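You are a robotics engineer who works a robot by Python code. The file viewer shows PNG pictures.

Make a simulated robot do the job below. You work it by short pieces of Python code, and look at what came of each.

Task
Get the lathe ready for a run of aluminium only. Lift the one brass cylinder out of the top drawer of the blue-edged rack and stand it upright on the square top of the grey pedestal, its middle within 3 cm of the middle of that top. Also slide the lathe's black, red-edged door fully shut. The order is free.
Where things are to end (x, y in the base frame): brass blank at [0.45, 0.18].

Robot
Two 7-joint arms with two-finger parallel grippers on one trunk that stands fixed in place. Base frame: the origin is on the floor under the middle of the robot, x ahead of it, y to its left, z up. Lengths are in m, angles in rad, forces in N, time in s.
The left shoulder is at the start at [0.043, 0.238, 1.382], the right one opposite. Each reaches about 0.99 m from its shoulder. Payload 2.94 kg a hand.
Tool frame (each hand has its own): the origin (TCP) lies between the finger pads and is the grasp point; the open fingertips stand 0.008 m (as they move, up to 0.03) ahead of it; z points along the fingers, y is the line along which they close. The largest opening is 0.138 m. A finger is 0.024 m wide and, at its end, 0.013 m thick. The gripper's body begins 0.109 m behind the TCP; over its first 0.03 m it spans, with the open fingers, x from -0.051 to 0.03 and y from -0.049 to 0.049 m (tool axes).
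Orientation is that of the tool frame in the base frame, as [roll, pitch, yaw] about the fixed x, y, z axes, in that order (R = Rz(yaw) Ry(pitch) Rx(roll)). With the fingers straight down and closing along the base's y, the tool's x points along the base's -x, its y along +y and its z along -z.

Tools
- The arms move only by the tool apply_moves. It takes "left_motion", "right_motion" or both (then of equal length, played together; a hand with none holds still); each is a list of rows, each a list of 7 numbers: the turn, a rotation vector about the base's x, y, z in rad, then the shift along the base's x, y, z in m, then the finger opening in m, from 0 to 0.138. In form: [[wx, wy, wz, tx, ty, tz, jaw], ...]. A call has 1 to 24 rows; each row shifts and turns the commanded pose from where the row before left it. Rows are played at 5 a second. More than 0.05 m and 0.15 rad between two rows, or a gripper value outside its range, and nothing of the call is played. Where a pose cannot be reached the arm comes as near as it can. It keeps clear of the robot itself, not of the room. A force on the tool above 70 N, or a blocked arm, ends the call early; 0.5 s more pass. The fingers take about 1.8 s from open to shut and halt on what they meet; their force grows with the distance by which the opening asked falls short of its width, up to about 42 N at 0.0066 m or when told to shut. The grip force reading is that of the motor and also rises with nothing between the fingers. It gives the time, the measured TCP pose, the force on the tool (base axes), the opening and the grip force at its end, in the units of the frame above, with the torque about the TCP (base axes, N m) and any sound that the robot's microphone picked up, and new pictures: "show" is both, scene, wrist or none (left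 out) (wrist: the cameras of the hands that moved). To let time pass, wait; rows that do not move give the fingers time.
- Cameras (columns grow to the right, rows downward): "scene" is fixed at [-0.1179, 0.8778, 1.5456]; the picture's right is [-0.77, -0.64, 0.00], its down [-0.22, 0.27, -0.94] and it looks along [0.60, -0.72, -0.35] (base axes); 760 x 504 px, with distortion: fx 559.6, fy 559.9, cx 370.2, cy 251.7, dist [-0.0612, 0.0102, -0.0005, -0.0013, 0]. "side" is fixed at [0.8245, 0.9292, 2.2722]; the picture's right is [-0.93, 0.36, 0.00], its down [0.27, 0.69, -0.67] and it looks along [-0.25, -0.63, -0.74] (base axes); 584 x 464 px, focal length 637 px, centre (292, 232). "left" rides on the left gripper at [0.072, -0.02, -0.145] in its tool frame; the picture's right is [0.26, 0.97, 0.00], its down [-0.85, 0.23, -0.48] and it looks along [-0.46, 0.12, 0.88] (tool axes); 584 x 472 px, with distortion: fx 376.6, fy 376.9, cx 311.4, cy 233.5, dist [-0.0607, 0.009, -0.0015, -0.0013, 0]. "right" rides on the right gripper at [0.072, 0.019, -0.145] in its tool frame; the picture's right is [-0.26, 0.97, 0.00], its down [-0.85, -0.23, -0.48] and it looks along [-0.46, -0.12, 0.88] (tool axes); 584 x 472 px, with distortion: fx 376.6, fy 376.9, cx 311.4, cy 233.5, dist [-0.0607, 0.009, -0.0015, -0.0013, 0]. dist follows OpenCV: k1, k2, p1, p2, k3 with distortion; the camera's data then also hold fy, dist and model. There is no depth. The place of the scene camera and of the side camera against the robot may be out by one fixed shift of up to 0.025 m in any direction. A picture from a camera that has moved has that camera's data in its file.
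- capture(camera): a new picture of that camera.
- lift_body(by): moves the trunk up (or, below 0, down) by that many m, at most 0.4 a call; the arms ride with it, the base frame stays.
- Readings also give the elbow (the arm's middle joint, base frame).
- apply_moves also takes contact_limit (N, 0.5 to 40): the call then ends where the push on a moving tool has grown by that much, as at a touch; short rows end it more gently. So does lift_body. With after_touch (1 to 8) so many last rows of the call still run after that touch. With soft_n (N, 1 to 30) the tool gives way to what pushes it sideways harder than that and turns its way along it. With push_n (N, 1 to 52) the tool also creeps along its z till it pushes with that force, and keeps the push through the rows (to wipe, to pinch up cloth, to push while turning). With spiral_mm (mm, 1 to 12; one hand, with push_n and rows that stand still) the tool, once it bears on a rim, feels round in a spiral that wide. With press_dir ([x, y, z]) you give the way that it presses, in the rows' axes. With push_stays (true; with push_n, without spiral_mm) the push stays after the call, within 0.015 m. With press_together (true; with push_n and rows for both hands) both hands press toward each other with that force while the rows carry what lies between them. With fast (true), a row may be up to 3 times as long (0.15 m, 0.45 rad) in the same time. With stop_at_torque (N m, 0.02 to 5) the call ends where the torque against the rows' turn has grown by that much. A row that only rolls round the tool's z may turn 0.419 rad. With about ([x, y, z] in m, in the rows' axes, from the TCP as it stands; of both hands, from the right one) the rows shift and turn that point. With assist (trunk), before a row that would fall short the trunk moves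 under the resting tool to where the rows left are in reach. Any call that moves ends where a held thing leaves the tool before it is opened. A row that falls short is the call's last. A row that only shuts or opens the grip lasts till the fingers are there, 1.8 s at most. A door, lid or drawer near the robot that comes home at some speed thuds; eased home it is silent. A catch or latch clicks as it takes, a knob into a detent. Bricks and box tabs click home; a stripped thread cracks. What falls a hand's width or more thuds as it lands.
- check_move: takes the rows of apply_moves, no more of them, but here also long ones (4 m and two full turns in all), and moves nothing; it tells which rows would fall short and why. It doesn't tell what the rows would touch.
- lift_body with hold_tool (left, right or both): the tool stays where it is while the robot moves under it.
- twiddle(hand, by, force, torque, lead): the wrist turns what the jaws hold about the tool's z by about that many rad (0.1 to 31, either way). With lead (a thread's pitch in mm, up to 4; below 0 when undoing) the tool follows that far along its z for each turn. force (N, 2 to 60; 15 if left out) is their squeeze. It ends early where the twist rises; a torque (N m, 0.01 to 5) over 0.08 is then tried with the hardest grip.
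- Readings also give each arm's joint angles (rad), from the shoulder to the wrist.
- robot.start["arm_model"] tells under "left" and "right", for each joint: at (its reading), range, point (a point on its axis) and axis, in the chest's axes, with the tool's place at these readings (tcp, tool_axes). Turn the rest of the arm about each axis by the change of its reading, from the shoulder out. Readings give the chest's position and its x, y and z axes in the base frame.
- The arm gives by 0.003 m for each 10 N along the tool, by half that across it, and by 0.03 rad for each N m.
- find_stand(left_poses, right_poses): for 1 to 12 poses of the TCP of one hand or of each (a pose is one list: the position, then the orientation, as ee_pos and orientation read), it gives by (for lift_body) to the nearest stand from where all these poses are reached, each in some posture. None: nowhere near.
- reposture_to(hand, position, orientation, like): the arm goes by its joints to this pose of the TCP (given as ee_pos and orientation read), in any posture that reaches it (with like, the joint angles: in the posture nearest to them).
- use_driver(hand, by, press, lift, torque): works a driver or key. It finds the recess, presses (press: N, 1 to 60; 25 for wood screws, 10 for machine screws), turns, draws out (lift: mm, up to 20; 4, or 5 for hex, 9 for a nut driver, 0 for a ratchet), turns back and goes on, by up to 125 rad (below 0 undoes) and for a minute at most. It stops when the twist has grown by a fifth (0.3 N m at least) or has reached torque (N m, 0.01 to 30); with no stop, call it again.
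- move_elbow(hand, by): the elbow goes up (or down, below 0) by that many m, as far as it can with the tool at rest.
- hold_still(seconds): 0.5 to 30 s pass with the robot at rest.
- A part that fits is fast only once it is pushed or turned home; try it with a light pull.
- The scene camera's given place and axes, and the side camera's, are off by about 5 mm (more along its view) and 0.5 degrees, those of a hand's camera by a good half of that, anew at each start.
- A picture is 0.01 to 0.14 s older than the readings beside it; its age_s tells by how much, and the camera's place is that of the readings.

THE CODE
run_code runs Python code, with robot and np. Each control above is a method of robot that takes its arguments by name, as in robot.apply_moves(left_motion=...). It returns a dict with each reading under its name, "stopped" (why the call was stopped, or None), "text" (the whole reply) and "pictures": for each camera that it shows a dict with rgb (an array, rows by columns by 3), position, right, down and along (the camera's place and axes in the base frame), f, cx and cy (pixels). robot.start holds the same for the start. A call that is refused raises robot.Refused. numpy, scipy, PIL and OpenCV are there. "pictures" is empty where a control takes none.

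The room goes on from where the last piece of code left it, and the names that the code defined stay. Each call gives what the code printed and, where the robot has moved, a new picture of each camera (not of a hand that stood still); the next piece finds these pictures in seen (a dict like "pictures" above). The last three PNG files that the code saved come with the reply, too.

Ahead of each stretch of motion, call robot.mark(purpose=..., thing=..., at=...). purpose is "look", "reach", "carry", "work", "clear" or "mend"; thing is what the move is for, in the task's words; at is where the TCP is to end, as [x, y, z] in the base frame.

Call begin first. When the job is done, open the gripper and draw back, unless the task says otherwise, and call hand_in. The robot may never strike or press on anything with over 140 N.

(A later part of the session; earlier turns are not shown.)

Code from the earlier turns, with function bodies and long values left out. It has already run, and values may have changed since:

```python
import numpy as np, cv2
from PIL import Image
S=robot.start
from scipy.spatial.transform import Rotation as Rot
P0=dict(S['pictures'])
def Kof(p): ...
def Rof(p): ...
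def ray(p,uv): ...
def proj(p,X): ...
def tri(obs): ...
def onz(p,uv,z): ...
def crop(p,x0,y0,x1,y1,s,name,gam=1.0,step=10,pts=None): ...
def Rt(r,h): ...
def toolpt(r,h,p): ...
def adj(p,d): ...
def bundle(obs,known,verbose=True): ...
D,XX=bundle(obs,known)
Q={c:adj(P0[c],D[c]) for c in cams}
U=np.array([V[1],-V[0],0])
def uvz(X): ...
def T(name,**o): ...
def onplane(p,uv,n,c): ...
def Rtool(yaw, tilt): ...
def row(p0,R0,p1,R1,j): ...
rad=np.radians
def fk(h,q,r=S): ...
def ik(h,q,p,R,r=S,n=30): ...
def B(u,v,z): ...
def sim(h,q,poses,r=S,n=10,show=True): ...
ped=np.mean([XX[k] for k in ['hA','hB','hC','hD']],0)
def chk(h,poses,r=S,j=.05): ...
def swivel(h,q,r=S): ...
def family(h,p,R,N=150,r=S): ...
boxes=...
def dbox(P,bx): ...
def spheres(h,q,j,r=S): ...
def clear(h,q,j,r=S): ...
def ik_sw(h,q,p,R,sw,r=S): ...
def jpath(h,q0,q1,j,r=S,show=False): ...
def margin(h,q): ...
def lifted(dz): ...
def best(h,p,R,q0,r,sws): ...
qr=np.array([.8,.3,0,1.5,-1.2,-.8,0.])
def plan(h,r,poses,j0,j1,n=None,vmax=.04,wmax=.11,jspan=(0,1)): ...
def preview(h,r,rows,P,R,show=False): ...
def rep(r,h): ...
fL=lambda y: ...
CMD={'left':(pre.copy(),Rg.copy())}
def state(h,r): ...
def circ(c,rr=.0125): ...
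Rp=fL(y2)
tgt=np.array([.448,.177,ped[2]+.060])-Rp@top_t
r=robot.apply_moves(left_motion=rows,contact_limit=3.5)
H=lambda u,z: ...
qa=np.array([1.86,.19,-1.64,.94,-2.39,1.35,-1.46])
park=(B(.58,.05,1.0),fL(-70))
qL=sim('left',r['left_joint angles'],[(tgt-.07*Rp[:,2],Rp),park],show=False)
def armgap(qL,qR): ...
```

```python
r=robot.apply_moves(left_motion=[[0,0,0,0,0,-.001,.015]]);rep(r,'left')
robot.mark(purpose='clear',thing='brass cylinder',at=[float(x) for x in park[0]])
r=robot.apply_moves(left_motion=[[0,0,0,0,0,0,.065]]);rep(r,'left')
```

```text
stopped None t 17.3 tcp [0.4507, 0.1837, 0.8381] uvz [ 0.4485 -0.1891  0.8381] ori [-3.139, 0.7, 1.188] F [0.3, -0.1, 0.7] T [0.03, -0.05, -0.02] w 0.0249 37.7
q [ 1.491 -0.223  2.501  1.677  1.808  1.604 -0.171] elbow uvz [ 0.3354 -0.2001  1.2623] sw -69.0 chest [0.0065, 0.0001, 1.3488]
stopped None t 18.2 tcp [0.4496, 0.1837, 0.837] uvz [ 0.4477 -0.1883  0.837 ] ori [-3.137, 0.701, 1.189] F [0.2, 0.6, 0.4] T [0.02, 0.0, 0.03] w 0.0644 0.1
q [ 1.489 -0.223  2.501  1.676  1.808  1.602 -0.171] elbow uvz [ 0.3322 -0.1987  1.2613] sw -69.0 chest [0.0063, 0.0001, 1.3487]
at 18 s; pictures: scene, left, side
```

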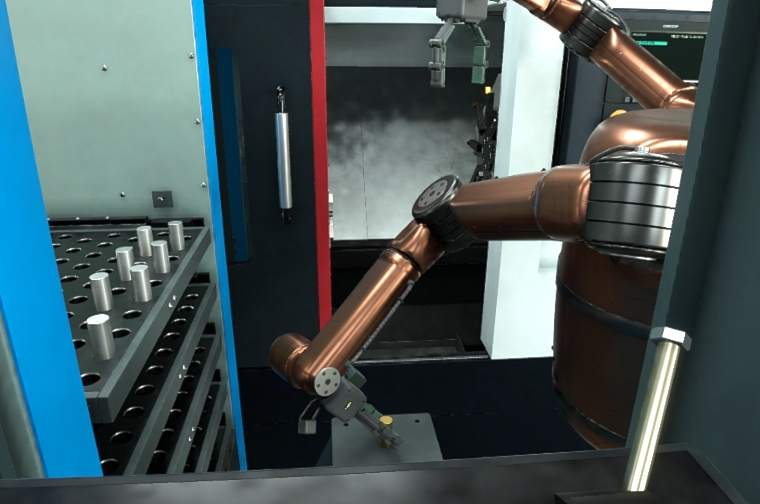

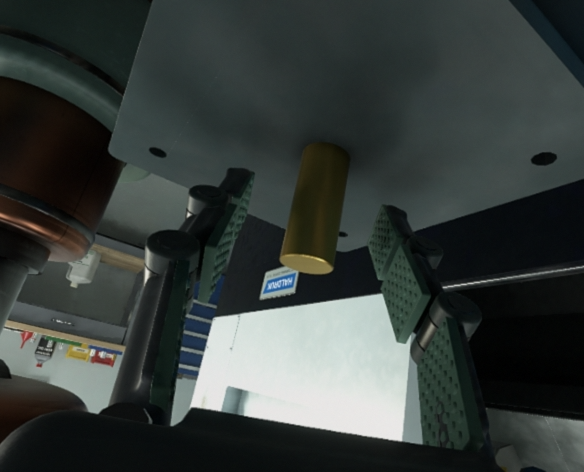

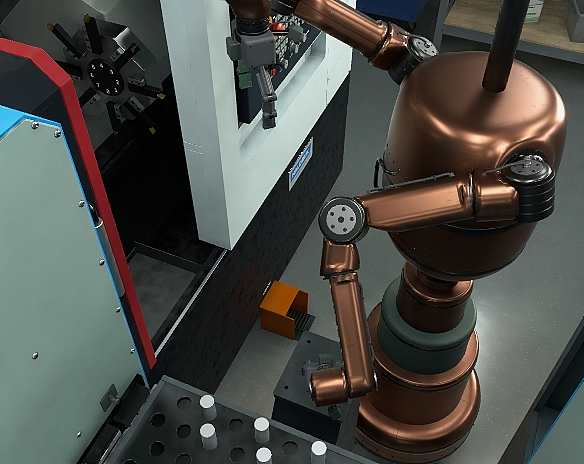

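```python
boxes['brass']=([.427,-.205,.786],[.455,-.177,.847])
p0=np.array(r['left_ee_pos'])
rows,P,R=plan('left',r,[(p0-.065*Rp[:,2]+[0,0,.01],Rp),park],.065,.065,vmax=.032)
preview('left',r,rows,P,R,show=True)
c=robot.check_move(left_motion=rows)['text'];print(c)
if c.startswith('every'):
    r=robot.apply_moves(left_motion=rows);rep(r,'left')
```

```text
0 [ 0.453 -0.187  0.846] [ 1.5  -0.22  2.49  1.68  1.79  1.62 -0.17] 0.0 (0.006, 'brass', 'tip')
1 [ 0.465 -0.184  0.865] [ 1.52 -0.2   2.47  1.7   1.77  1.64 -0.18] 0.0 (0.008, 'brass', 'tip')
2 [ 0.481 -0.177  0.889] [ 1.55 -0.17  2.44  1.72  1.72  1.68 -0.19] 0.0 (0.025, 'brass', 'tip')
3 [ 0.494 -0.163  0.907] [ 1.57 -0.14  2.43  1.76  1.71  1.71 -0.2 ] 0.0 (0.047, 'brass', 'tip')
4 [ 0.507 -0.147  0.924] [ 1.58 -0.1   2.42  1.82  1.72  1.74 -0.19] 0.0 (0.071, 'brass', 'tip')
5 [ 0.52  -0.129  0.94 ] [ 1.6  -0.06  2.41  1.87  1.72  1.76 -0.19] 0.0 (0.071, 'drawers', 'fore')
6 [ 0.532 -0.107  0.955] [ 1.6  -0.01  2.4   1.93  1.71  1.79 -0.19] 0.0 (0.067, 'drawers', 'fore')
7 [ 0.544 -0.082  0.969] [ 1.6   0.04  2.38  1.97  1.71  1.81 -0.2 ] 0.0 (0.066, 'drawers', 'fore')
8 [ 0.554 -0.055  0.981] [ 1.59  0.1   2.36  2.01  1.7   1.83 -0.21] 0.0 (0.065, 'drawers', 'fore')
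9 [ 0.564 -0.023  0.99 ] [ 1.58  0.16  2.34  2.04  1.69  1.86 -0.22] 0.0 (0.067, 'drawers', 'fore')
10 [0.573 0.011 0.996] [ 1.55  0.24  2.32  2.07  1.68  1.88 -0.23] 0.0 (0.07, 'drawers', 'fore')
11 [0.578 0.037 0.999] [ 1.53  0.29  2.31  2.07  1.68  1.89 -0.25] 0.0 (0.074, 'drawers', 'fore')
12 [0.58 0.05 1.  ] [ 1.52  0.32  2.31  2.08  1.67  1.9  -0.25] 0.0 (0.076, 'drawers', 'fore')
13 rows, max 0.036 0.085 clear (0.006, 'brass', 'tip', 0) q [ 1.52  0.32  2.31  2.08  1.67  1.9  -0.25]
every row is in reach
stopped None t 21.6 tcp [0.3754, 0.4463, 1.0018] uvz [0.5811 0.0498 1.0018] ori [3.134, 0.697, 1.918] F [-0.2, -0.3, 0.8] T [0.04, 0.01, -0.02] w 0.0644 0.0
q [ 1.566  0.363  2.34   2.077  1.641  1.84  -0.258] elbow uvz [ 0.5029 -0.0892  1.3524] sw -74.0 chest [0.0062, 0.0002, 1.3486]
at 22 s; pictures: scene, left, side
```

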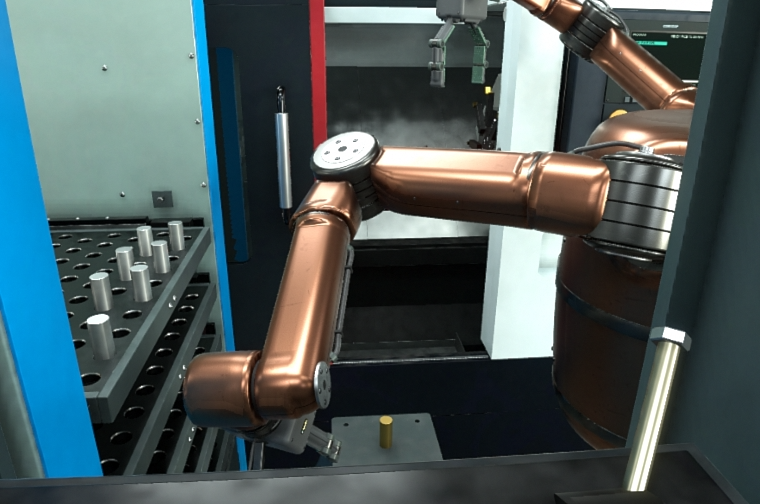

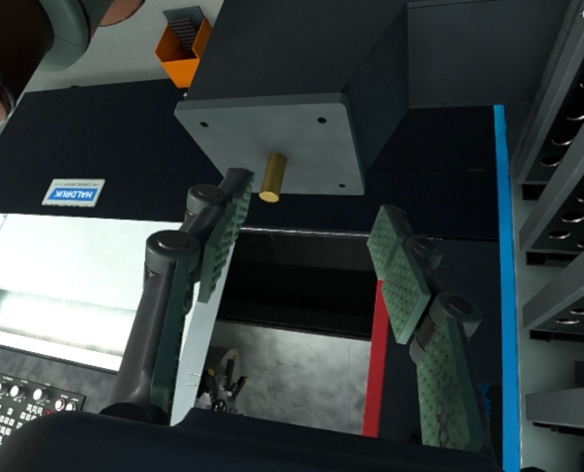

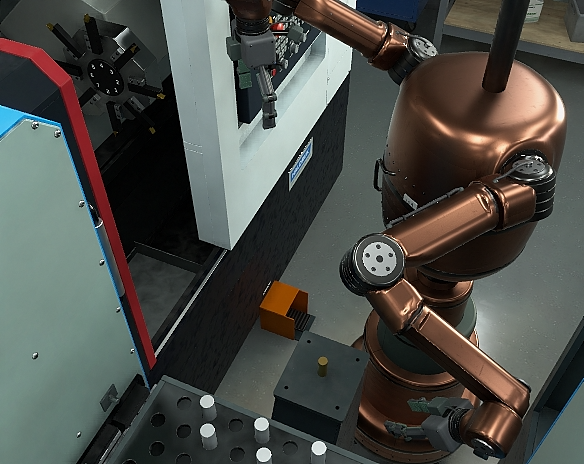

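```python
P5=dict(seen);Q['left5']=adj(P5['left'],D['left'])
T('brass top now',scene=(385.5,419),side=(323,360.5),left5=(269,196.5))
Rd=Rtool(rad(-18),rad(60));hz=1.245
gd=B(.6405,-.5945,hz)-.012*Rd[:,2]
pre_d=gd-.075*Rd[:,2]
q1,e=ik_sw('right',qa,pre_d,Rd,40,r)
print(q1,e,jpath('right',r['right_joint angles'],q1,.138,r,show=True))
qL=np.array(r['left_joint angles']);qR0=np.array(r['right_joint angles'])
print(min(armgap(qL,qR0+(q1-qR0)*t) for t in np.linspace(0,1,8)))
robot.mark(purpose='reach',thing='lathe door handle',at=[float(x) for x in gd])
try:
    r=robot.reposture_to(hand='right',position=[float(x) for x in pre_d],orientation=[float(x) for x in Rot.from_matrix(Rd).as_euler('xyz')],like=[float(x) for x in q1]);rep(r,'right');print(pre_d)
except robot.Refused as e: print('refused',e)
```

```text
brass top now [0.4471 0.1763 0.8488] uvz [ 0.4407 -0.1917  0.8488] [array([-0.2, -0.1]), array([-0. , -0.1]), array([-0.2, -0.3])]
   0.00 [ 0.276 -0.429  1.465] [ 0.  0. -1.] (0.029, 'panel', 'up')
   0.05 [ 0.298 -0.433  1.451] [ 0.01 -0.03 -1.  ] (0.036, 'panel', 'up')
   0.10 [ 0.319 -0.437  1.436] [ 0.02 -0.07 -1.  ] (0.045, 'panel', 'up')
   0.15 [ 0.339 -0.442  1.422] [ 0.03 -0.1  -0.99] (0.054, 'panel', 'up')
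   0.20 [ 0.359 -0.447  1.407] [ 0.04 -0.14 -0.99] (0.065, 'panel', 'up')
   0.25 [ 0.377 -0.453  1.393] [ 0.05 -0.19 -0.98] (0.076, 'panel', 'up')
   0.30 [ 0.395 -0.458  1.38 ] [ 0.06 -0.23 -0.97] (0.088, 'panel', 'up')
   0.35 [ 0.412 -0.465  1.367] [ 0.08 -0.28 -0.96] (0.099, 'panel', 'up')
   0.40 [ 0.429 -0.471  1.354] [ 0.09 -0.32 -0.94] (0.111, 'panel', 'up')
   0.45 [ 0.445 -0.478  1.343] [ 0.11 -0.37 -0.92] (0.124, 'panel', 'up')
   0.50 [ 0.461 -0.485  1.332] [ 0.12 -0.42 -0.9 ] (0.121, 'lathe', 'tip')
   0.55 [ 0.476 -0.491  1.323] [ 0.14 -0.47 -0.87] (0.115, 'lathe', 'tip')
   0.60 [ 0.491 -0.498  1.315] [ 0.16 -0.51 -0.84] (0.109, 'lathe', 'tip')
   0.65 [ 0.505 -0.504  1.307] [ 0.18 -0.56 -0.81] (0.1, 'handle', 'tip')
   0.70 [ 0.52  -0.51   1.301] [ 0.2  -0.6  -0.77] (0.089, 'handle', 'tip')
   0.75 [ 0.534 -0.515  1.296] [ 0.23 -0.64 -0.73] (0.08, 'handle', 'tip')
   0.80 [ 0.549 -0.52   1.293] [ 0.26 -0.67 -0.69] (0.074, 'handle', 'tip')
   0.85 [ 0.563 -0.523  1.29 ] [ 0.29 -0.71 -0.65] (0.071, 'handle', 'tip')
   0.90 [ 0.577 -0.526  1.288] [ 0.32 -0.73 -0.6 ] (0.07, 'handle', 'tip')
   0.95 [ 0.592 -0.527  1.288] [ 0.36 -0.76 -0.55] (0.07, 'handle', 'tip')
   1.00 [ 0.606 -0.527  1.289] [ 0.39 -0.77 -0.5 ] (0.072, 'handle', 'tip')
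[ 2.0642  0.2206 -1.917   0.862  -1.8501  1.1367 -1.604 ] 4.46932610291919e-11 (np.float64(0.032), np.float64(0.396), (0.029, 'panel', 'up', np.float64(0.0)))
(0.138, 'up', 'fore')
stopped None t 23.7 tcp [0.8014, 0.0562, 1.2876] uvz [ 0.6061 -0.5273  1.2876] ori [-3.134, 1.043, 2.829] F [0.3, 0.8, -0.7] T [-0.02, -0.02, -0.01] w 0.1379 0.0
q [ 2.056  0.22  -1.902  0.852 -1.859  1.147 -1.614] elbow uvz [ 0.1741 -0.3663  1.5123] sw 41.0 chest [0.0052, 0.0001, 1.3496]
[0.8016 0.0563 1.2885]
at 24 s; pictures: scene, right, side
```

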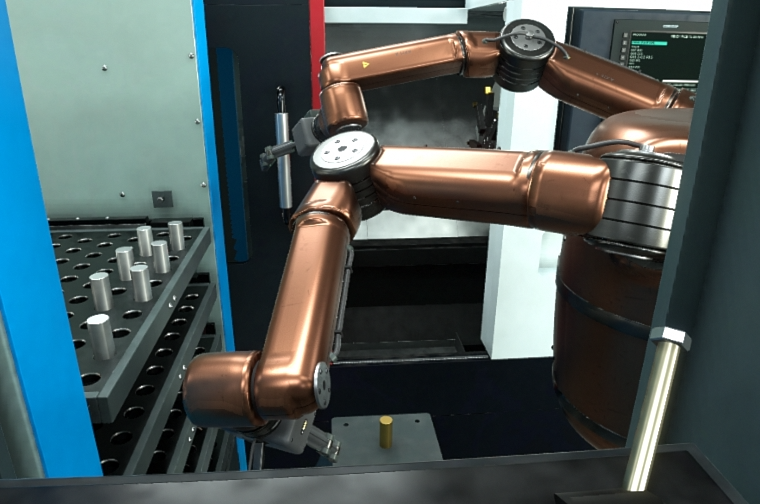

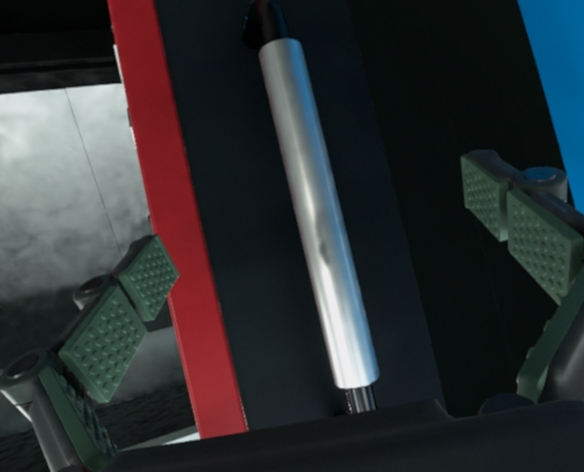

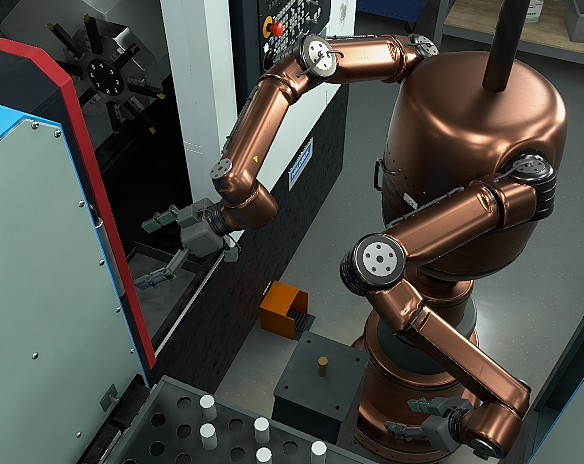

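```python
P6=dict(seen);Q['right6']=adj(P6['right'],D['right'])
W=np.vstack([circ(B(.6405,-.5945,z),.015) for z in (1.1667,1.245,1.3845)])
crop(P6['right'],160,0,460,440,2,'a.png',step=20,gam=.7,pts=proj(Q['right6'],W))
print(chk('right',[(gd,Rd),(gd-.15*U,Rd),(gd-.3*U,Rd),(gd-.44*U,Rd),(gd-.47*U,Rd),(gd-.49*U,Rd)],r=r,j=.03))
sim('right',r['right_joint angles'],[(gd,Rd),(gd-.15*U,Rd),(gd-.3*U,Rd),(gd-.44*U,Rd),(gd-.47*U,Rd)],r=r);
```

```text
every row is in reach
tcp [ 0.636 -0.585  1.251] el [ 0.195 -0.361  1.449] wr [ 0.535 -0.387  1.38 ] minv -0.365 err 0.000 [ 1.91  0.12 -1.9   0.53 -1.87  1.02 -1.79]
tcp [ 0.486 -0.585  1.251] el [ 0.093 -0.434  1.563] wr [ 0.385 -0.387  1.38 ] minv -0.434 err 0.000 [ 2.11  0.53 -2.03  1.4  -2.01  1.1  -1.31]
tcp [ 0.336 -0.585  1.251] el [-0.01  -0.465  1.614] wr [ 0.235 -0.387  1.38 ] minv -0.465 err 0.000 [ 2.24  0.82 -2.13  1.93 -2.15  1.16 -1.07]
tcp [ 0.196 -0.585  1.251] el [-0.13  -0.483  1.628] wr [ 0.095 -0.387  1.38 ] minv -0.483 err 0.000 [ 2.36  1.13 -2.26  2.33 -2.3   1.22 -1.  ]
tcp [ 0.166 -0.585  1.251] el [-0.163 -0.485  1.625] wr [ 0.065 -0.387  1.38 ] minv -0.485 err 0.000 [ 2.39  1.21 -2.31  2.4  -2.33  1.23 -1.01]
at 24 s; pictures: scene, side, a.png
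```

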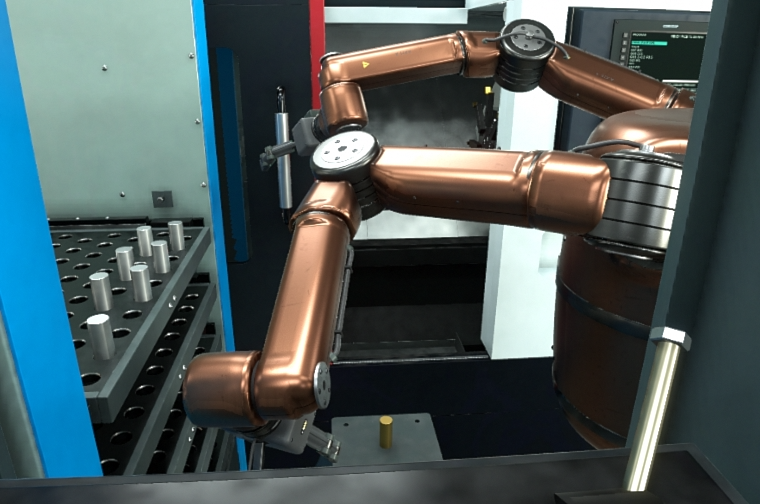

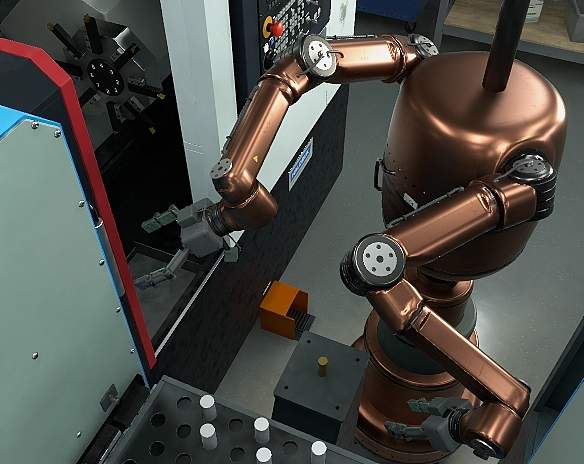

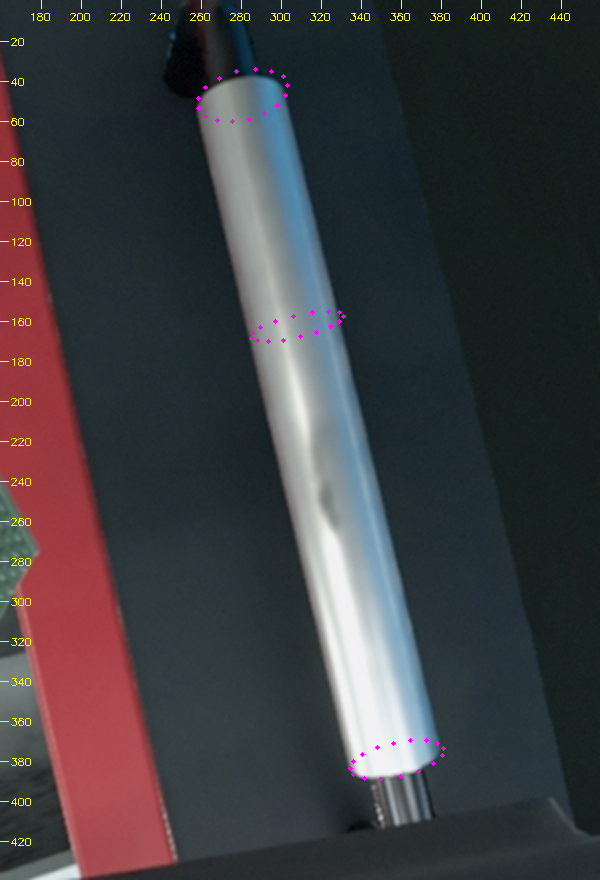

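```python
CMD['right']=(pre_d,Rd)
rows,P,R=plan('right',state('right',r),[(gd,Rd)],.138,.055,n=9,jspan=(0,.6))
r=robot.apply_moves(right_motion=rows);rep(r,'right');print(gd);CMD['right']=(gd,Rd)
if r['stopped'] is None and np.linalg.norm(np.array(r['right_ee_pos'])-gd)<.004 and np.linalg.norm(r['right_contact_force'])<4:
    r=robot.apply_moves(right_motion=[[0,0,0,0,0,0,.018]]);rep(r,'right')
```

```text
stopped None t 26.6 tcp [0.8634, 0.0366, 1.2512] uvz [ 0.6361 -0.585   1.2512] ori [3.14, 1.046, 2.822] F [-0.3, -0.4, 0.6] T [0.04, 0.0, -0.04] w 0.0552 0.0
q [ 1.908  0.122 -1.892  0.527 -1.868  1.028 -1.791] elbow uvz [ 0.1975 -0.3609  1.4489] sw 43.0 chest [0.0053, 0.0001, 1.3496]
[0.8634 0.0362 1.251 ]
stopped None t 27.7 tcp [0.8632, 0.0342, 1.2531] uvz [ 0.6342 -0.5866  1.2531] ori [-3.139, 1.044, 2.822] F [-5.0, -4.4, -0.1] T [0.0, 0.07, 0.34] w 0.0283 40.1
q [ 1.909  0.127 -1.894  0.534 -1.868  1.031 -1.789] elbow uvz [ 0.1955 -0.3619  1.4506] sw 43.0 chest [0.0055, 0.0004, 1.3503]
at 28 s; pictures: scene, right, side
```

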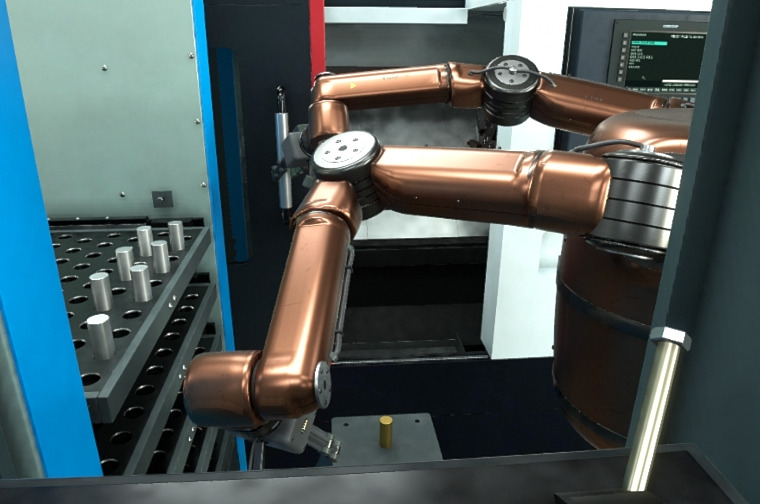

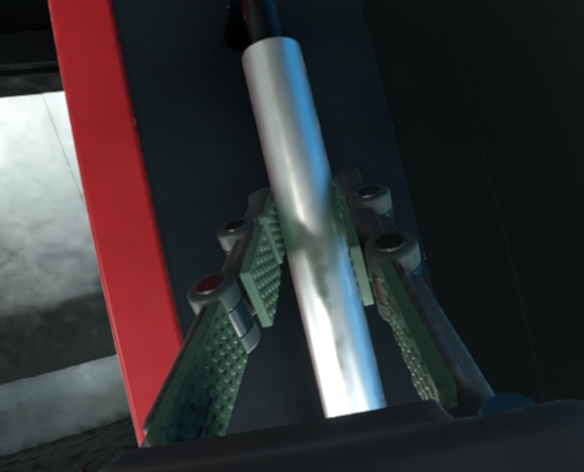

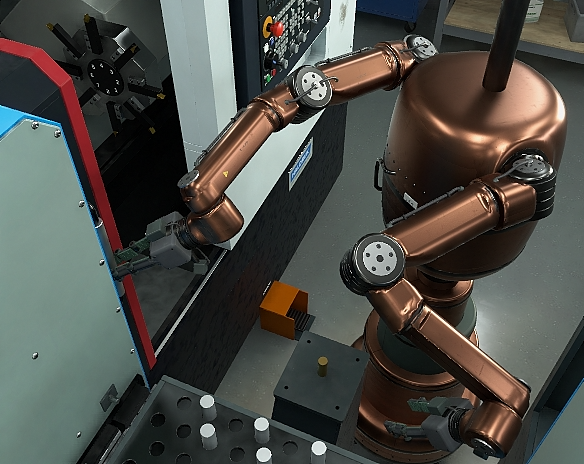

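```python
print([uvz(onz(Q['side'],uv,.68)) for uv in [(156,355),(225.5,251)]],[uvz(onz(Q['right'],uv,.68)) for uv in [(194,120.3),(350,202)]])
robot.mark(purpose='work',thing='lathe door',at=[float(x) for x in gd-.454*U])
n=24;k=np.arange(n);w=np.minimum(1,np.minimum(k+1,n-k)/5.);w=w/w.sum()*.43
rows=[[0,0,0,float(-U[0]*s),float(-U[1]*s),0,.018] for s in w]
r=robot.apply_moves(right_motion=rows);rep(r,'right');print(uvz(r['right_contact_force']));print(r['text'])
```

```text
[array([ 0.5185, -0.6674,  0.68  ]), array([ 0.0921, -0.6669,  0.68  ])] [array([ 0.0917, -0.6724,  0.68  ]), array([ 0.5379, -0.6679,  0.68  ])]
stopped None t 33.0 tcp [0.5639, -0.263, 1.2526] uvz [ 0.2124 -0.5848  1.2526] ori [3.134, 1.057, 2.835] F [8.2, 6.3, -0.4] T [0.1, -0.32, 0.36] w 0.0283 40.4
q [ 2.302  1.138 -2.19   2.306 -2.304  1.244 -1.031] elbow uvz [-0.1281 -0.4926  1.6188] sw 44.0 chest [0.0071, 0.0, 1.3499]
[10.2523 -1.3493 -0.4   ]
time_s: 33.0
left_ee_pos: [0.3772, 0.4475, 1.0009]
left_orientation: [3.134, 0.697, 1.918]
left_contact_force: [-0.7, 1.1, -0.7]
left_torque: [0.0, 0.01, 0.01]
left_width: 0.0644
left_grasp_force: 0.1
left_joint angles: [1.562, 0.363, 2.344, 2.075, 1.644, 1.838, -0.258]
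left_elbow: [0.4212, 0.2935, 1.3554]
right_ee_pos: [0.5639, -0.263, 1.2526]
right_orientation: [3.134, 1.057, 2.835]
right_contact_force: [8.2, 6.3, -0.4]
right_torque: [0.1, -0.32, 0.36]
right_width: 0.0283
right_grasp_force: 40.4
right_joint angles: [2.302, 1.138, -2.19, 2.306, -2.304, 1.244, -1.031]
right_elbow: [0.258, -0.4388, 1.6188]
right joints allow a turn about the tool's z of: [5.236, -2.269]
trunk travel left (down, up): [-0.52, 0.214]
chest position: [0.0071, 0.0, 1.3499]
chest axes: [[0.9999, 0.0001, -0.0161], [-0.0001, 1.0, -0.0006], [0.0161, 0.0006, 0.9999]]
at 33 s; pictures: scene, right, side
```

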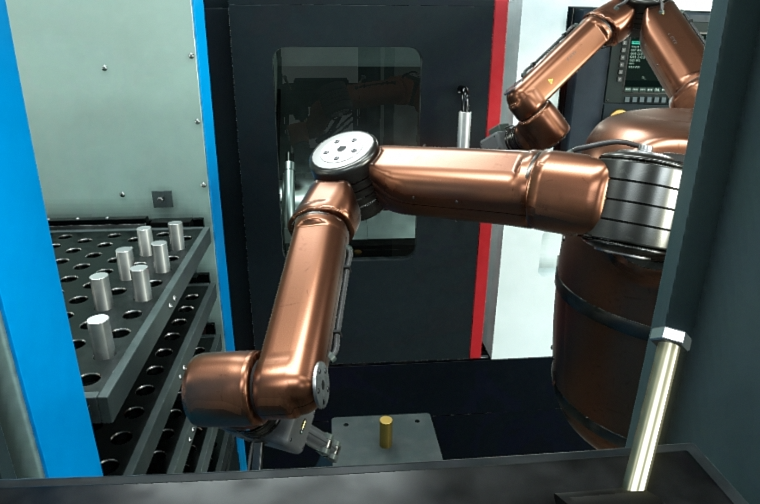

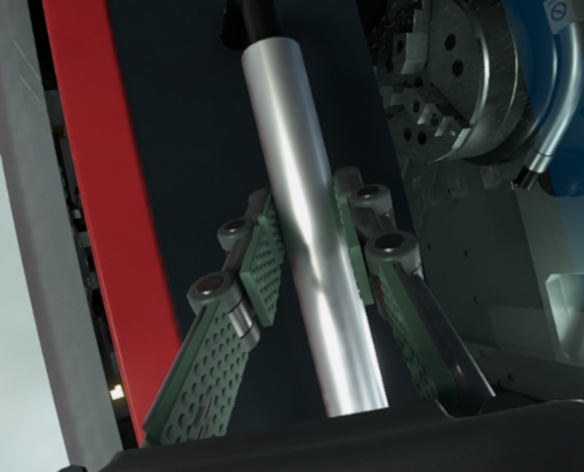

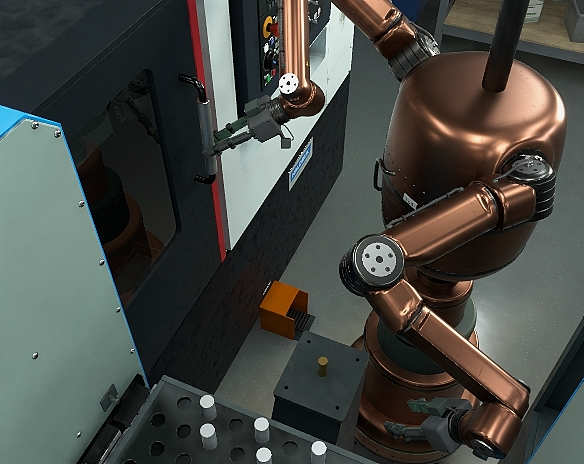

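```python
rows=[[0,0,0,float(-U[0]*s),float(-U[1]*s),0,.018] for s in [.004]*6+[.003]*8]
r=robot.apply_moves(right_motion=rows,contact_limit=18);rep(r,'right');print(uvz(r['right_contact_force']));print(r['text'][-500:])
```

```text
stopped stopped in row 12 (right hand): the force on the tool changed by as much as was asked; the commanded pose now lies on the row's line, as far along as the tool got t 35.9 tcp [0.544, -0.2842, 1.2524] uvz [ 0.1834 -0.5857  1.2524] ori [3.132, 1.057, 2.835] F [7.7, 5.6, 0.2] T [0.11, -0.02, 0.38] w 0.0283 40.3
q [ 2.321  1.223 -2.218  2.377 -2.337  1.253 -1.049] elbow uvz [-0.1584 -0.4971  1.613 ] sw 46.0 chest [0.0062, 0.002, 1.3489]
[ 9.4037 -1.4903  0.2   ]
1, 1.223, -2.218, 2.377, -2.337, 1.253, -1.049]
right_elbow: [0.2398, -0.4634, 1.613]
right joints allow a turn about the tool's z of: [4.538, -2.269]
trunk travel left (down, up): [-0.52, 0.214]
chest position: [0.0062, 0.002, 1.3489]
chest axes: [[0.9999, -0.001, -0.0161], [0.001, 1.0, -0.0012], [0.0161, 0.0012, 0.9999]]
heard: click
stopped in row 12 (right hand): the force on the tool changed by as much as was asked; the commanded pose now lies on the row's line, as far along as the tool got
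at 36 s; pictures: scene, right, side
```

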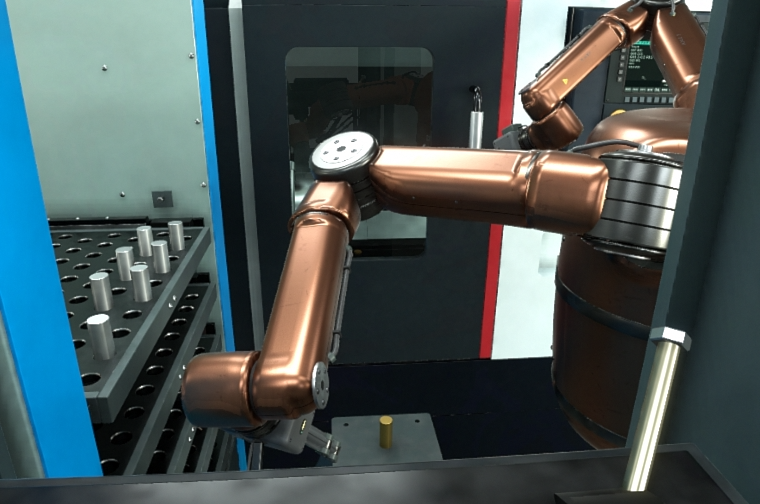

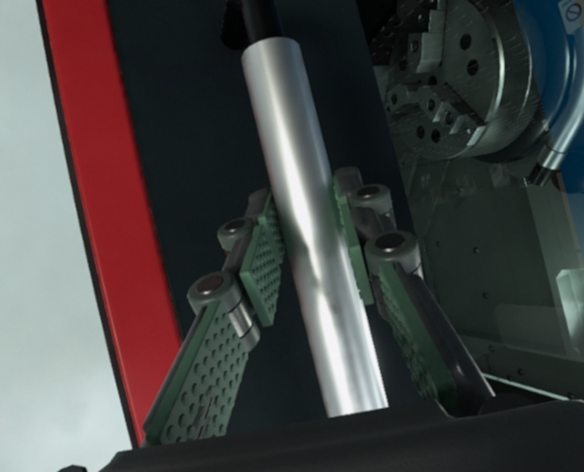

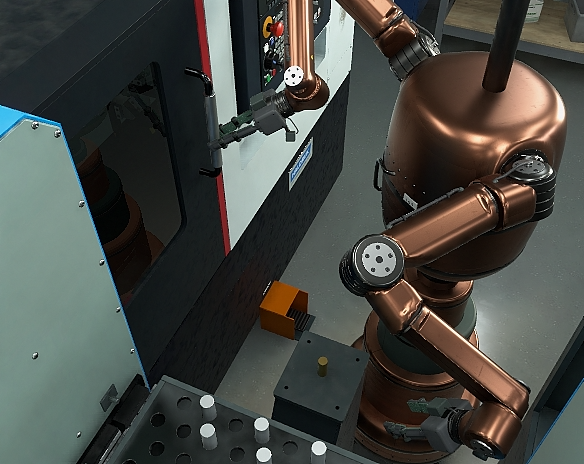

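```python
P7=dict(seen);Q['right7']=adj(P7['right'],D['right'])
crop(P7['right'],20,100,200,300,5,'a.png',gam=.55)
crop(P7['scene'],450,300,530,380,10,'b.png',gam=.6)
crop(P7['side'],190,190,270,280,10,'c.png',gam=.6)
im=P7['right']['rgb']
for y in (100,300):
    xs=range(int(38+y*.2)-8,int(38+y*.2)+22);print(y,[(x,tuple(int(c) for c in im[y,x])) for x in xs])
```

```text
100 [(50, (173, 191, 188)), (51, (174, 191, 188)), (52, (173, 188, 185)), (53, (145, 156, 153)), (54, (88, 92, 91)), (55, (41, 39, 39)), (56, (37, 32, 32)), (57, (39, 34, 34)), (58, (40, 32, 32)), (59, (46, 31, 31)), (60, (68, 34, 35)), (61, (102, 41, 42)), (62, (124, 38, 39)), (63, (137, 35, 37)), (64, (142, 36, 38)), (65, (142, 34, 37)), (66, (139, 32, 36)), (67, (137, 30, 34)), (68, (136, 30, 34)), (69, (136, 31, 34)), (70, (135, 31, 34)), (71, (134, 30, 34)), (72, (134, 30, 34)), (73, (135, 31, 34)), (74, (135, 30, 34)), (75, (135, 30, 34)), (76, (135, 31, 34)), (77, (133, 29, 32)), (78, (133, 30, 33)), (79, (134, 30, 33))]
300 [(90, (176, 193, 189)), (91, (177, 194, 190)), (92, (177, 194, 189)), (93, (179, 195, 191)), (94, (177, 191, 188)), (95, (153, 163, 160)), (96, (95, 100, 98)), (97, (43, 43, 43)), (98, (36, 33, 34)), (99, (38, 34, 35)), (100, (39, 34, 34)), (101, (42, 31, 31)), (102, (58, 33, 33)), (103, (89, 41, 41)), (104, (114, 42, 42)), (105, (129, 43, 44)), (106, (147, 58, 58)), (107, (157, 68, 66)), (108, (146, 53, 52)), (109, (136, 37, 39)), (110, (136, 33, 37)), (111, (137, 32, 37)), (112, (137, 32, 37)), (113, (137, 32, 36)), (114, (136, 31, 35)), (115, (137, 32, 36)), (116, (136, 32, 35)), (117, (137, 33, 36)), (118, (136, 31, 34)), (119, (137, 32, 36))]
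at 36 s; pictures: a.png, b.png, c.png
```

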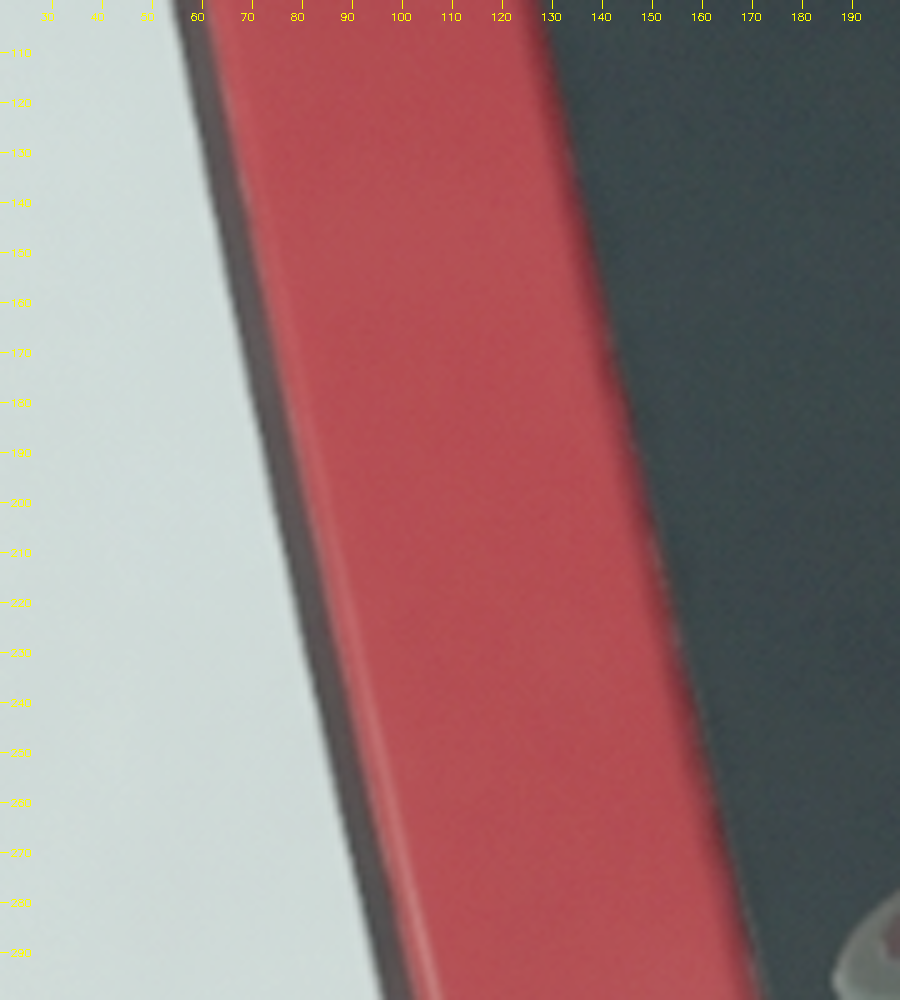

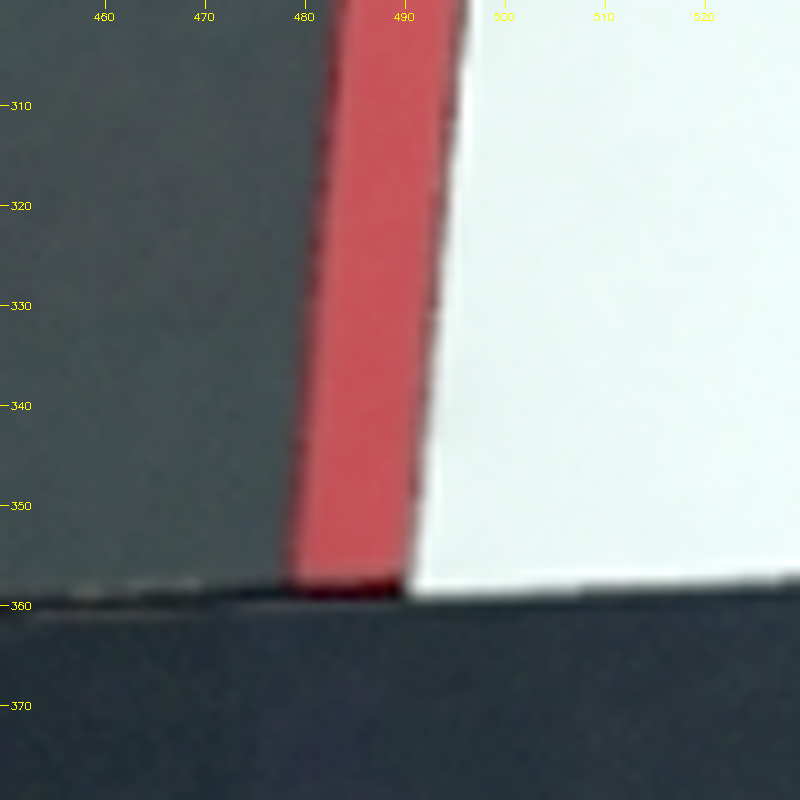

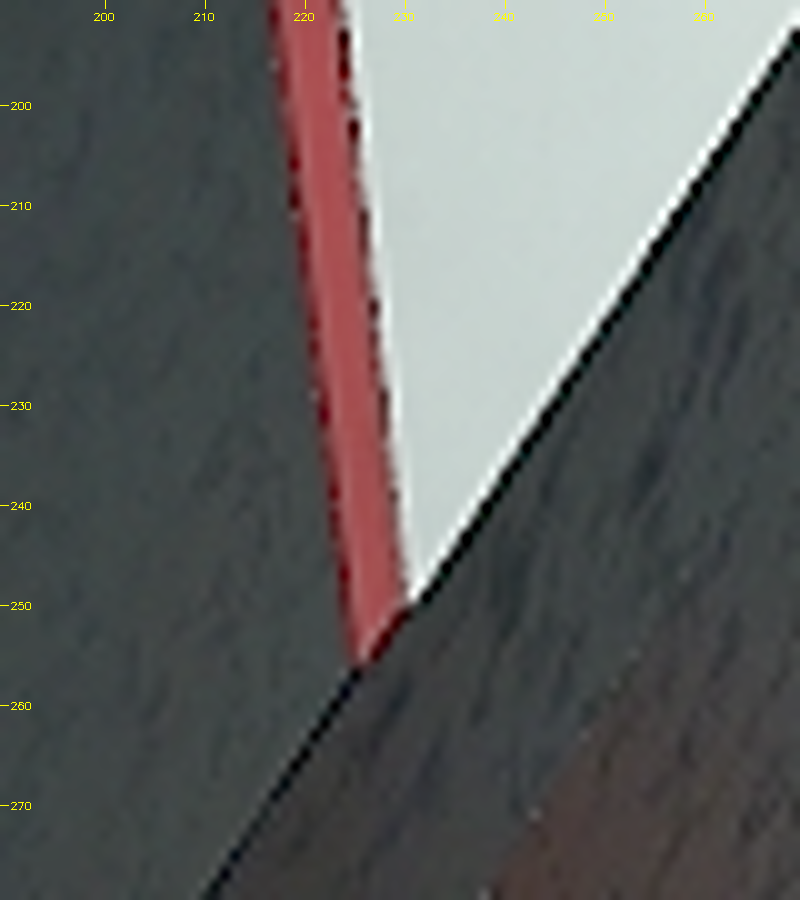

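```python
boxes['handle']=([.177,-.65,1.13],[.203,-.582,1.44])
p0=np.array(r['right_ee_pos']);ah=np.array([np.cos(rad(-18)),np.sin(rad(-18)),0])
poses=[(p0-.05*ah+[0,0,.02],Rtool(rad(-18),rad(48))),(B(.17,-.47,1.32),Rtool(rad(-18),rad(28)))]
rows,P,R=plan('right',r,poses,.07,.07,vmax=.025,wmax=.09)
preview('right',r,rows,P,R,show=True)
c=robot.check_move(right_motion=rows)['text'];print(c)
```

```text
0 [ 0.179 -0.58   1.254] [ 2.35  1.24 -2.22  2.38 -2.29  1.23 -1.08] 0.0 (0.008, 'handle', 'tip')
1 [ 0.172 -0.569  1.259] [ 2.39  1.27 -2.22  2.38 -2.2   1.21 -1.14] 0.0 (0.007, 'handle', 'tip')
2 [ 0.164 -0.552  1.266] [ 2.45  1.3  -2.22  2.36 -2.05  1.18 -1.24] 0.0 (0.02, 'handle', 'tip')
3 [ 0.16  -0.537  1.275] [ 2.49  1.32 -2.22  2.34 -1.9   1.16 -1.34] 0.0 (0.034, 'handle', 'tip')
4 [ 0.158 -0.521  1.285] [ 2.53  1.33 -2.21  2.3  -1.75  1.15 -1.45] 0.0 (0.043, 'handle', 'tip')
5 [ 0.159 -0.504  1.295] [ 2.55  1.33 -2.19  2.26 -1.61  1.16 -1.54] 0.0 (0.054, 'handle', 'tip')
6 [ 0.163 -0.487  1.307] [ 2.56  1.32 -2.17  2.2  -1.48  1.18 -1.62] 0.0 (0.066, 'handle', 'tip')
7 [ 0.167 -0.476  1.316] [ 2.56  1.31 -2.15  2.16 -1.39  1.2  -1.67] 0.0 (0.074, 'handle', 'tip')
8 [ 0.17 -0.47  1.32] [ 2.56  1.3  -2.14  2.14 -1.35  1.21 -1.69] 0.0 (0.077, 'panel', 'up')
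9 rows, max 0.021 0.081 clear (0.007, 'handle', 'tip', 1) q [ 2.56  1.3  -2.14  2.14 -1.35  1.21 -1.69]
every row is in reach
at 36 s; pictures: scene, side
```

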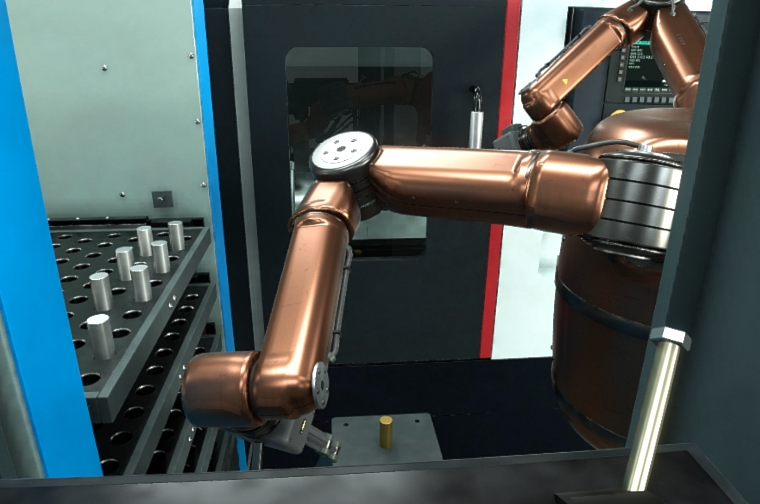

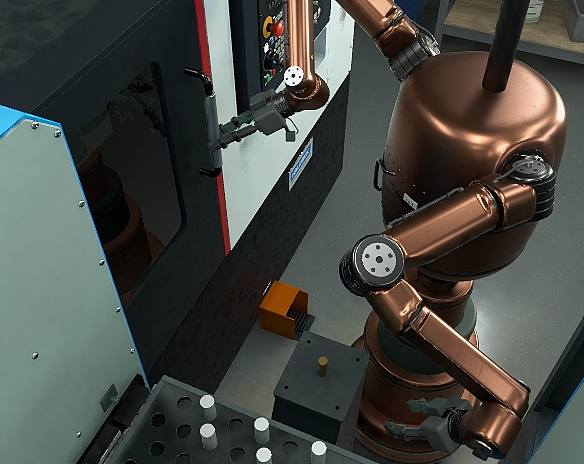

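```python
robot.mark(purpose='clear',thing='lathe door',at=[float(x) for x in poses[-1][0]])
r=robot.apply_moves(right_motion=[[0,0,0,0,0,0,.08]]);rep(r,'right')
if r['right_width']>.07:
    rows,P,R=plan('right',r,poses,.08,.08,vmax=.025,wmax=.09)
    r=robot.apply_moves(right_motion=rows);rep(r,'right');print(r['text'][-200:])
```

```text
stopped None t 37.9 tcp [0.5434, -0.283, 1.2514] uvz [ 0.1838 -0.5845  1.2514] ori [3.134, 1.052, 2.836] F [-0.8, 0.0, 0.3] T [-0.01, -0.03, 0.02] w 0.0797 0.0
q [ 2.32   1.216 -2.213  2.374 -2.332  1.255 -1.051] elbow uvz [-0.1532 -0.497   1.613 ] sw 46.0 chest [0.0055, 0.0004, 1.3498]
stopped None t 40.3 tcp [0.448, -0.2161, 1.3201] uvz [ 0.1637 -0.4697  1.3201] ori [-3.13, 0.483, 2.818] F [0.1, 0.4, 0.3] T [-0.02, -0.01, 0.03] w 0.0797 0.0
q [ 2.494  1.314 -2.053  2.149 -1.367  1.276 -1.669] elbow uvz [-0.2082 -0.4717  1.6344] sw 57.0 chest [0.0054, 0.0006, 1.3499]
 tool's z of: [4.712, -1.222]
trunk travel left (down, up): [-0.521, 0.213]
chest position: [0.0054, 0.0006, 1.3499]
chest axes: [[0.9999, 0.0, -0.0149], [0.0, 1.0, -0.0002], [0.0149, 0.0002, 0.9999]]
at 40 s; pictures: scene, right, side
```

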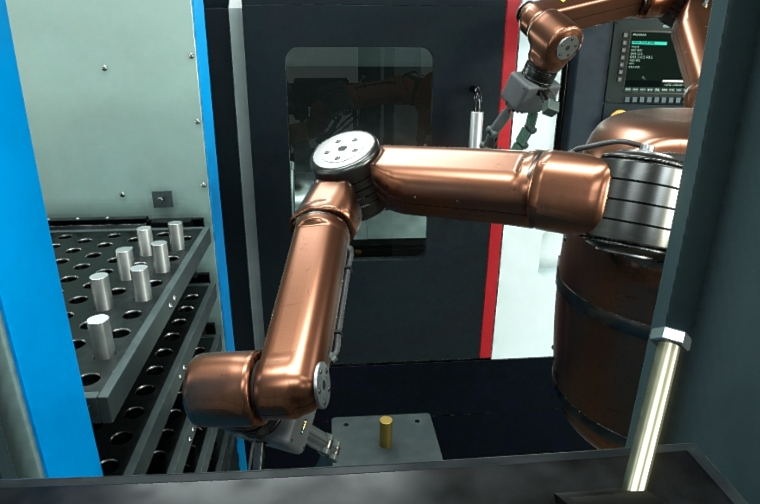

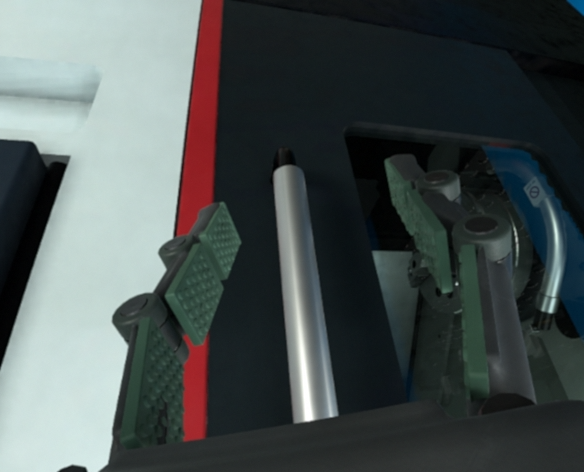

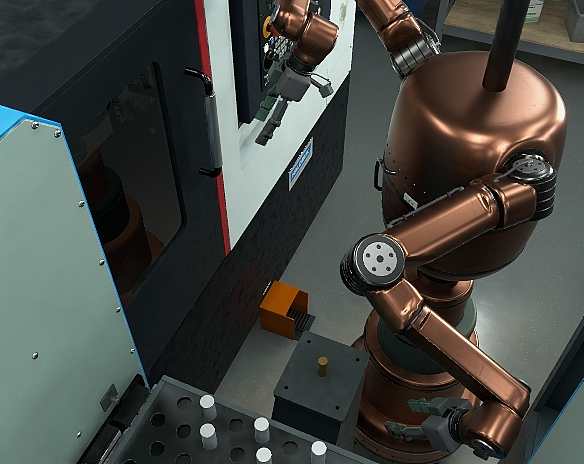

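```python
P8=dict(seen)
def redx(p,y0,y1,x0,x1):
    a=p['rgb'][y0:y1,x0:x1].astype(float);w=np.clip(a[...,0]-a[...,1]-20,0,None);return (w.sum(0)@np.arange(x0,x1))/w.sum()
print('red edge column at stop / now',redx(P7['scene'],240,350,460,520),redx(P8['scene'],240,350,460,520))
X=T('brass top',scene=(385.5,419),side=(323,360.5));print('off centre',np.linalg.norm((X-ped)[:2]),np.linalg.norm(X[:2]-[.45,.18]))
a=np.hstack([P0['side']['rgb'][320:464,130:380],P8['side']['rgb'][320:464,130:380]])
Image.fromarray(cv2.resize(a,None,fx=3,fy=3,interpolation=cv2.INTER_CUBIC)).save('a.png')
crop(P8['scene'],320,400,450,470,8,'b.png',pts=[(385.5,419)])
```

```text
red edge column at stop / now 489.9901768016494 490.046506486431
brass top [0.4469 0.1761 0.8483] uvz [ 0.4404 -0.1917  0.8483] [array([-0.1,  0. ]), array([-0. , -0.1])]
off centre 0.0003880612424635232 0.005002950938979039
at 40 s; pictures: a.png, b.png
```

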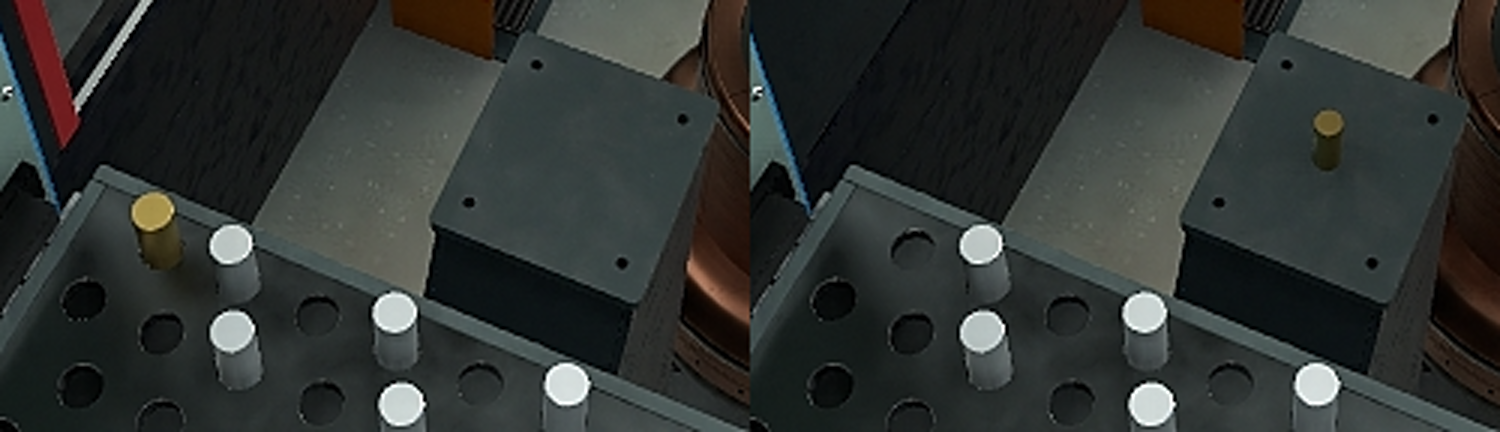

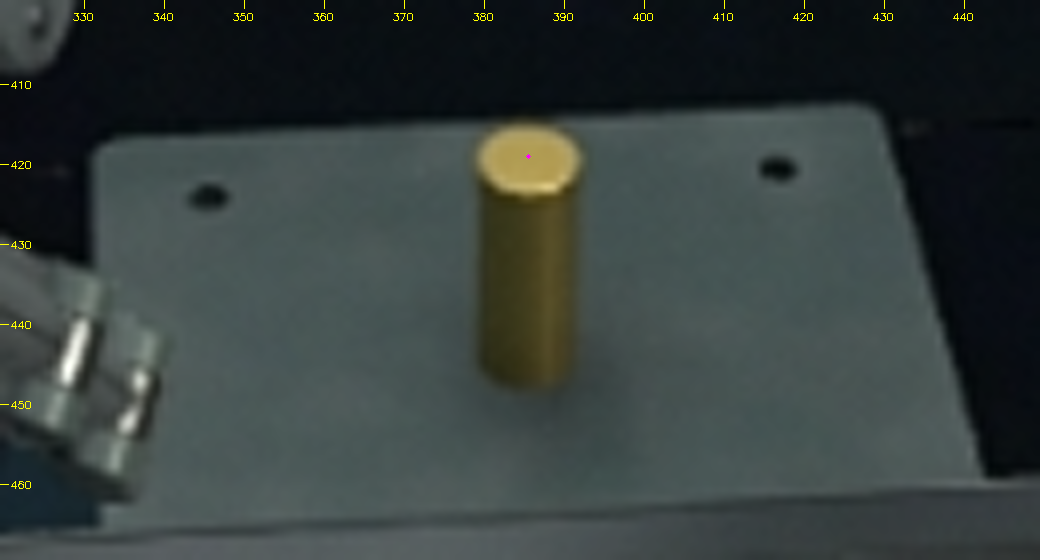

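Request:
hand_in()

```text
Handed in.
```

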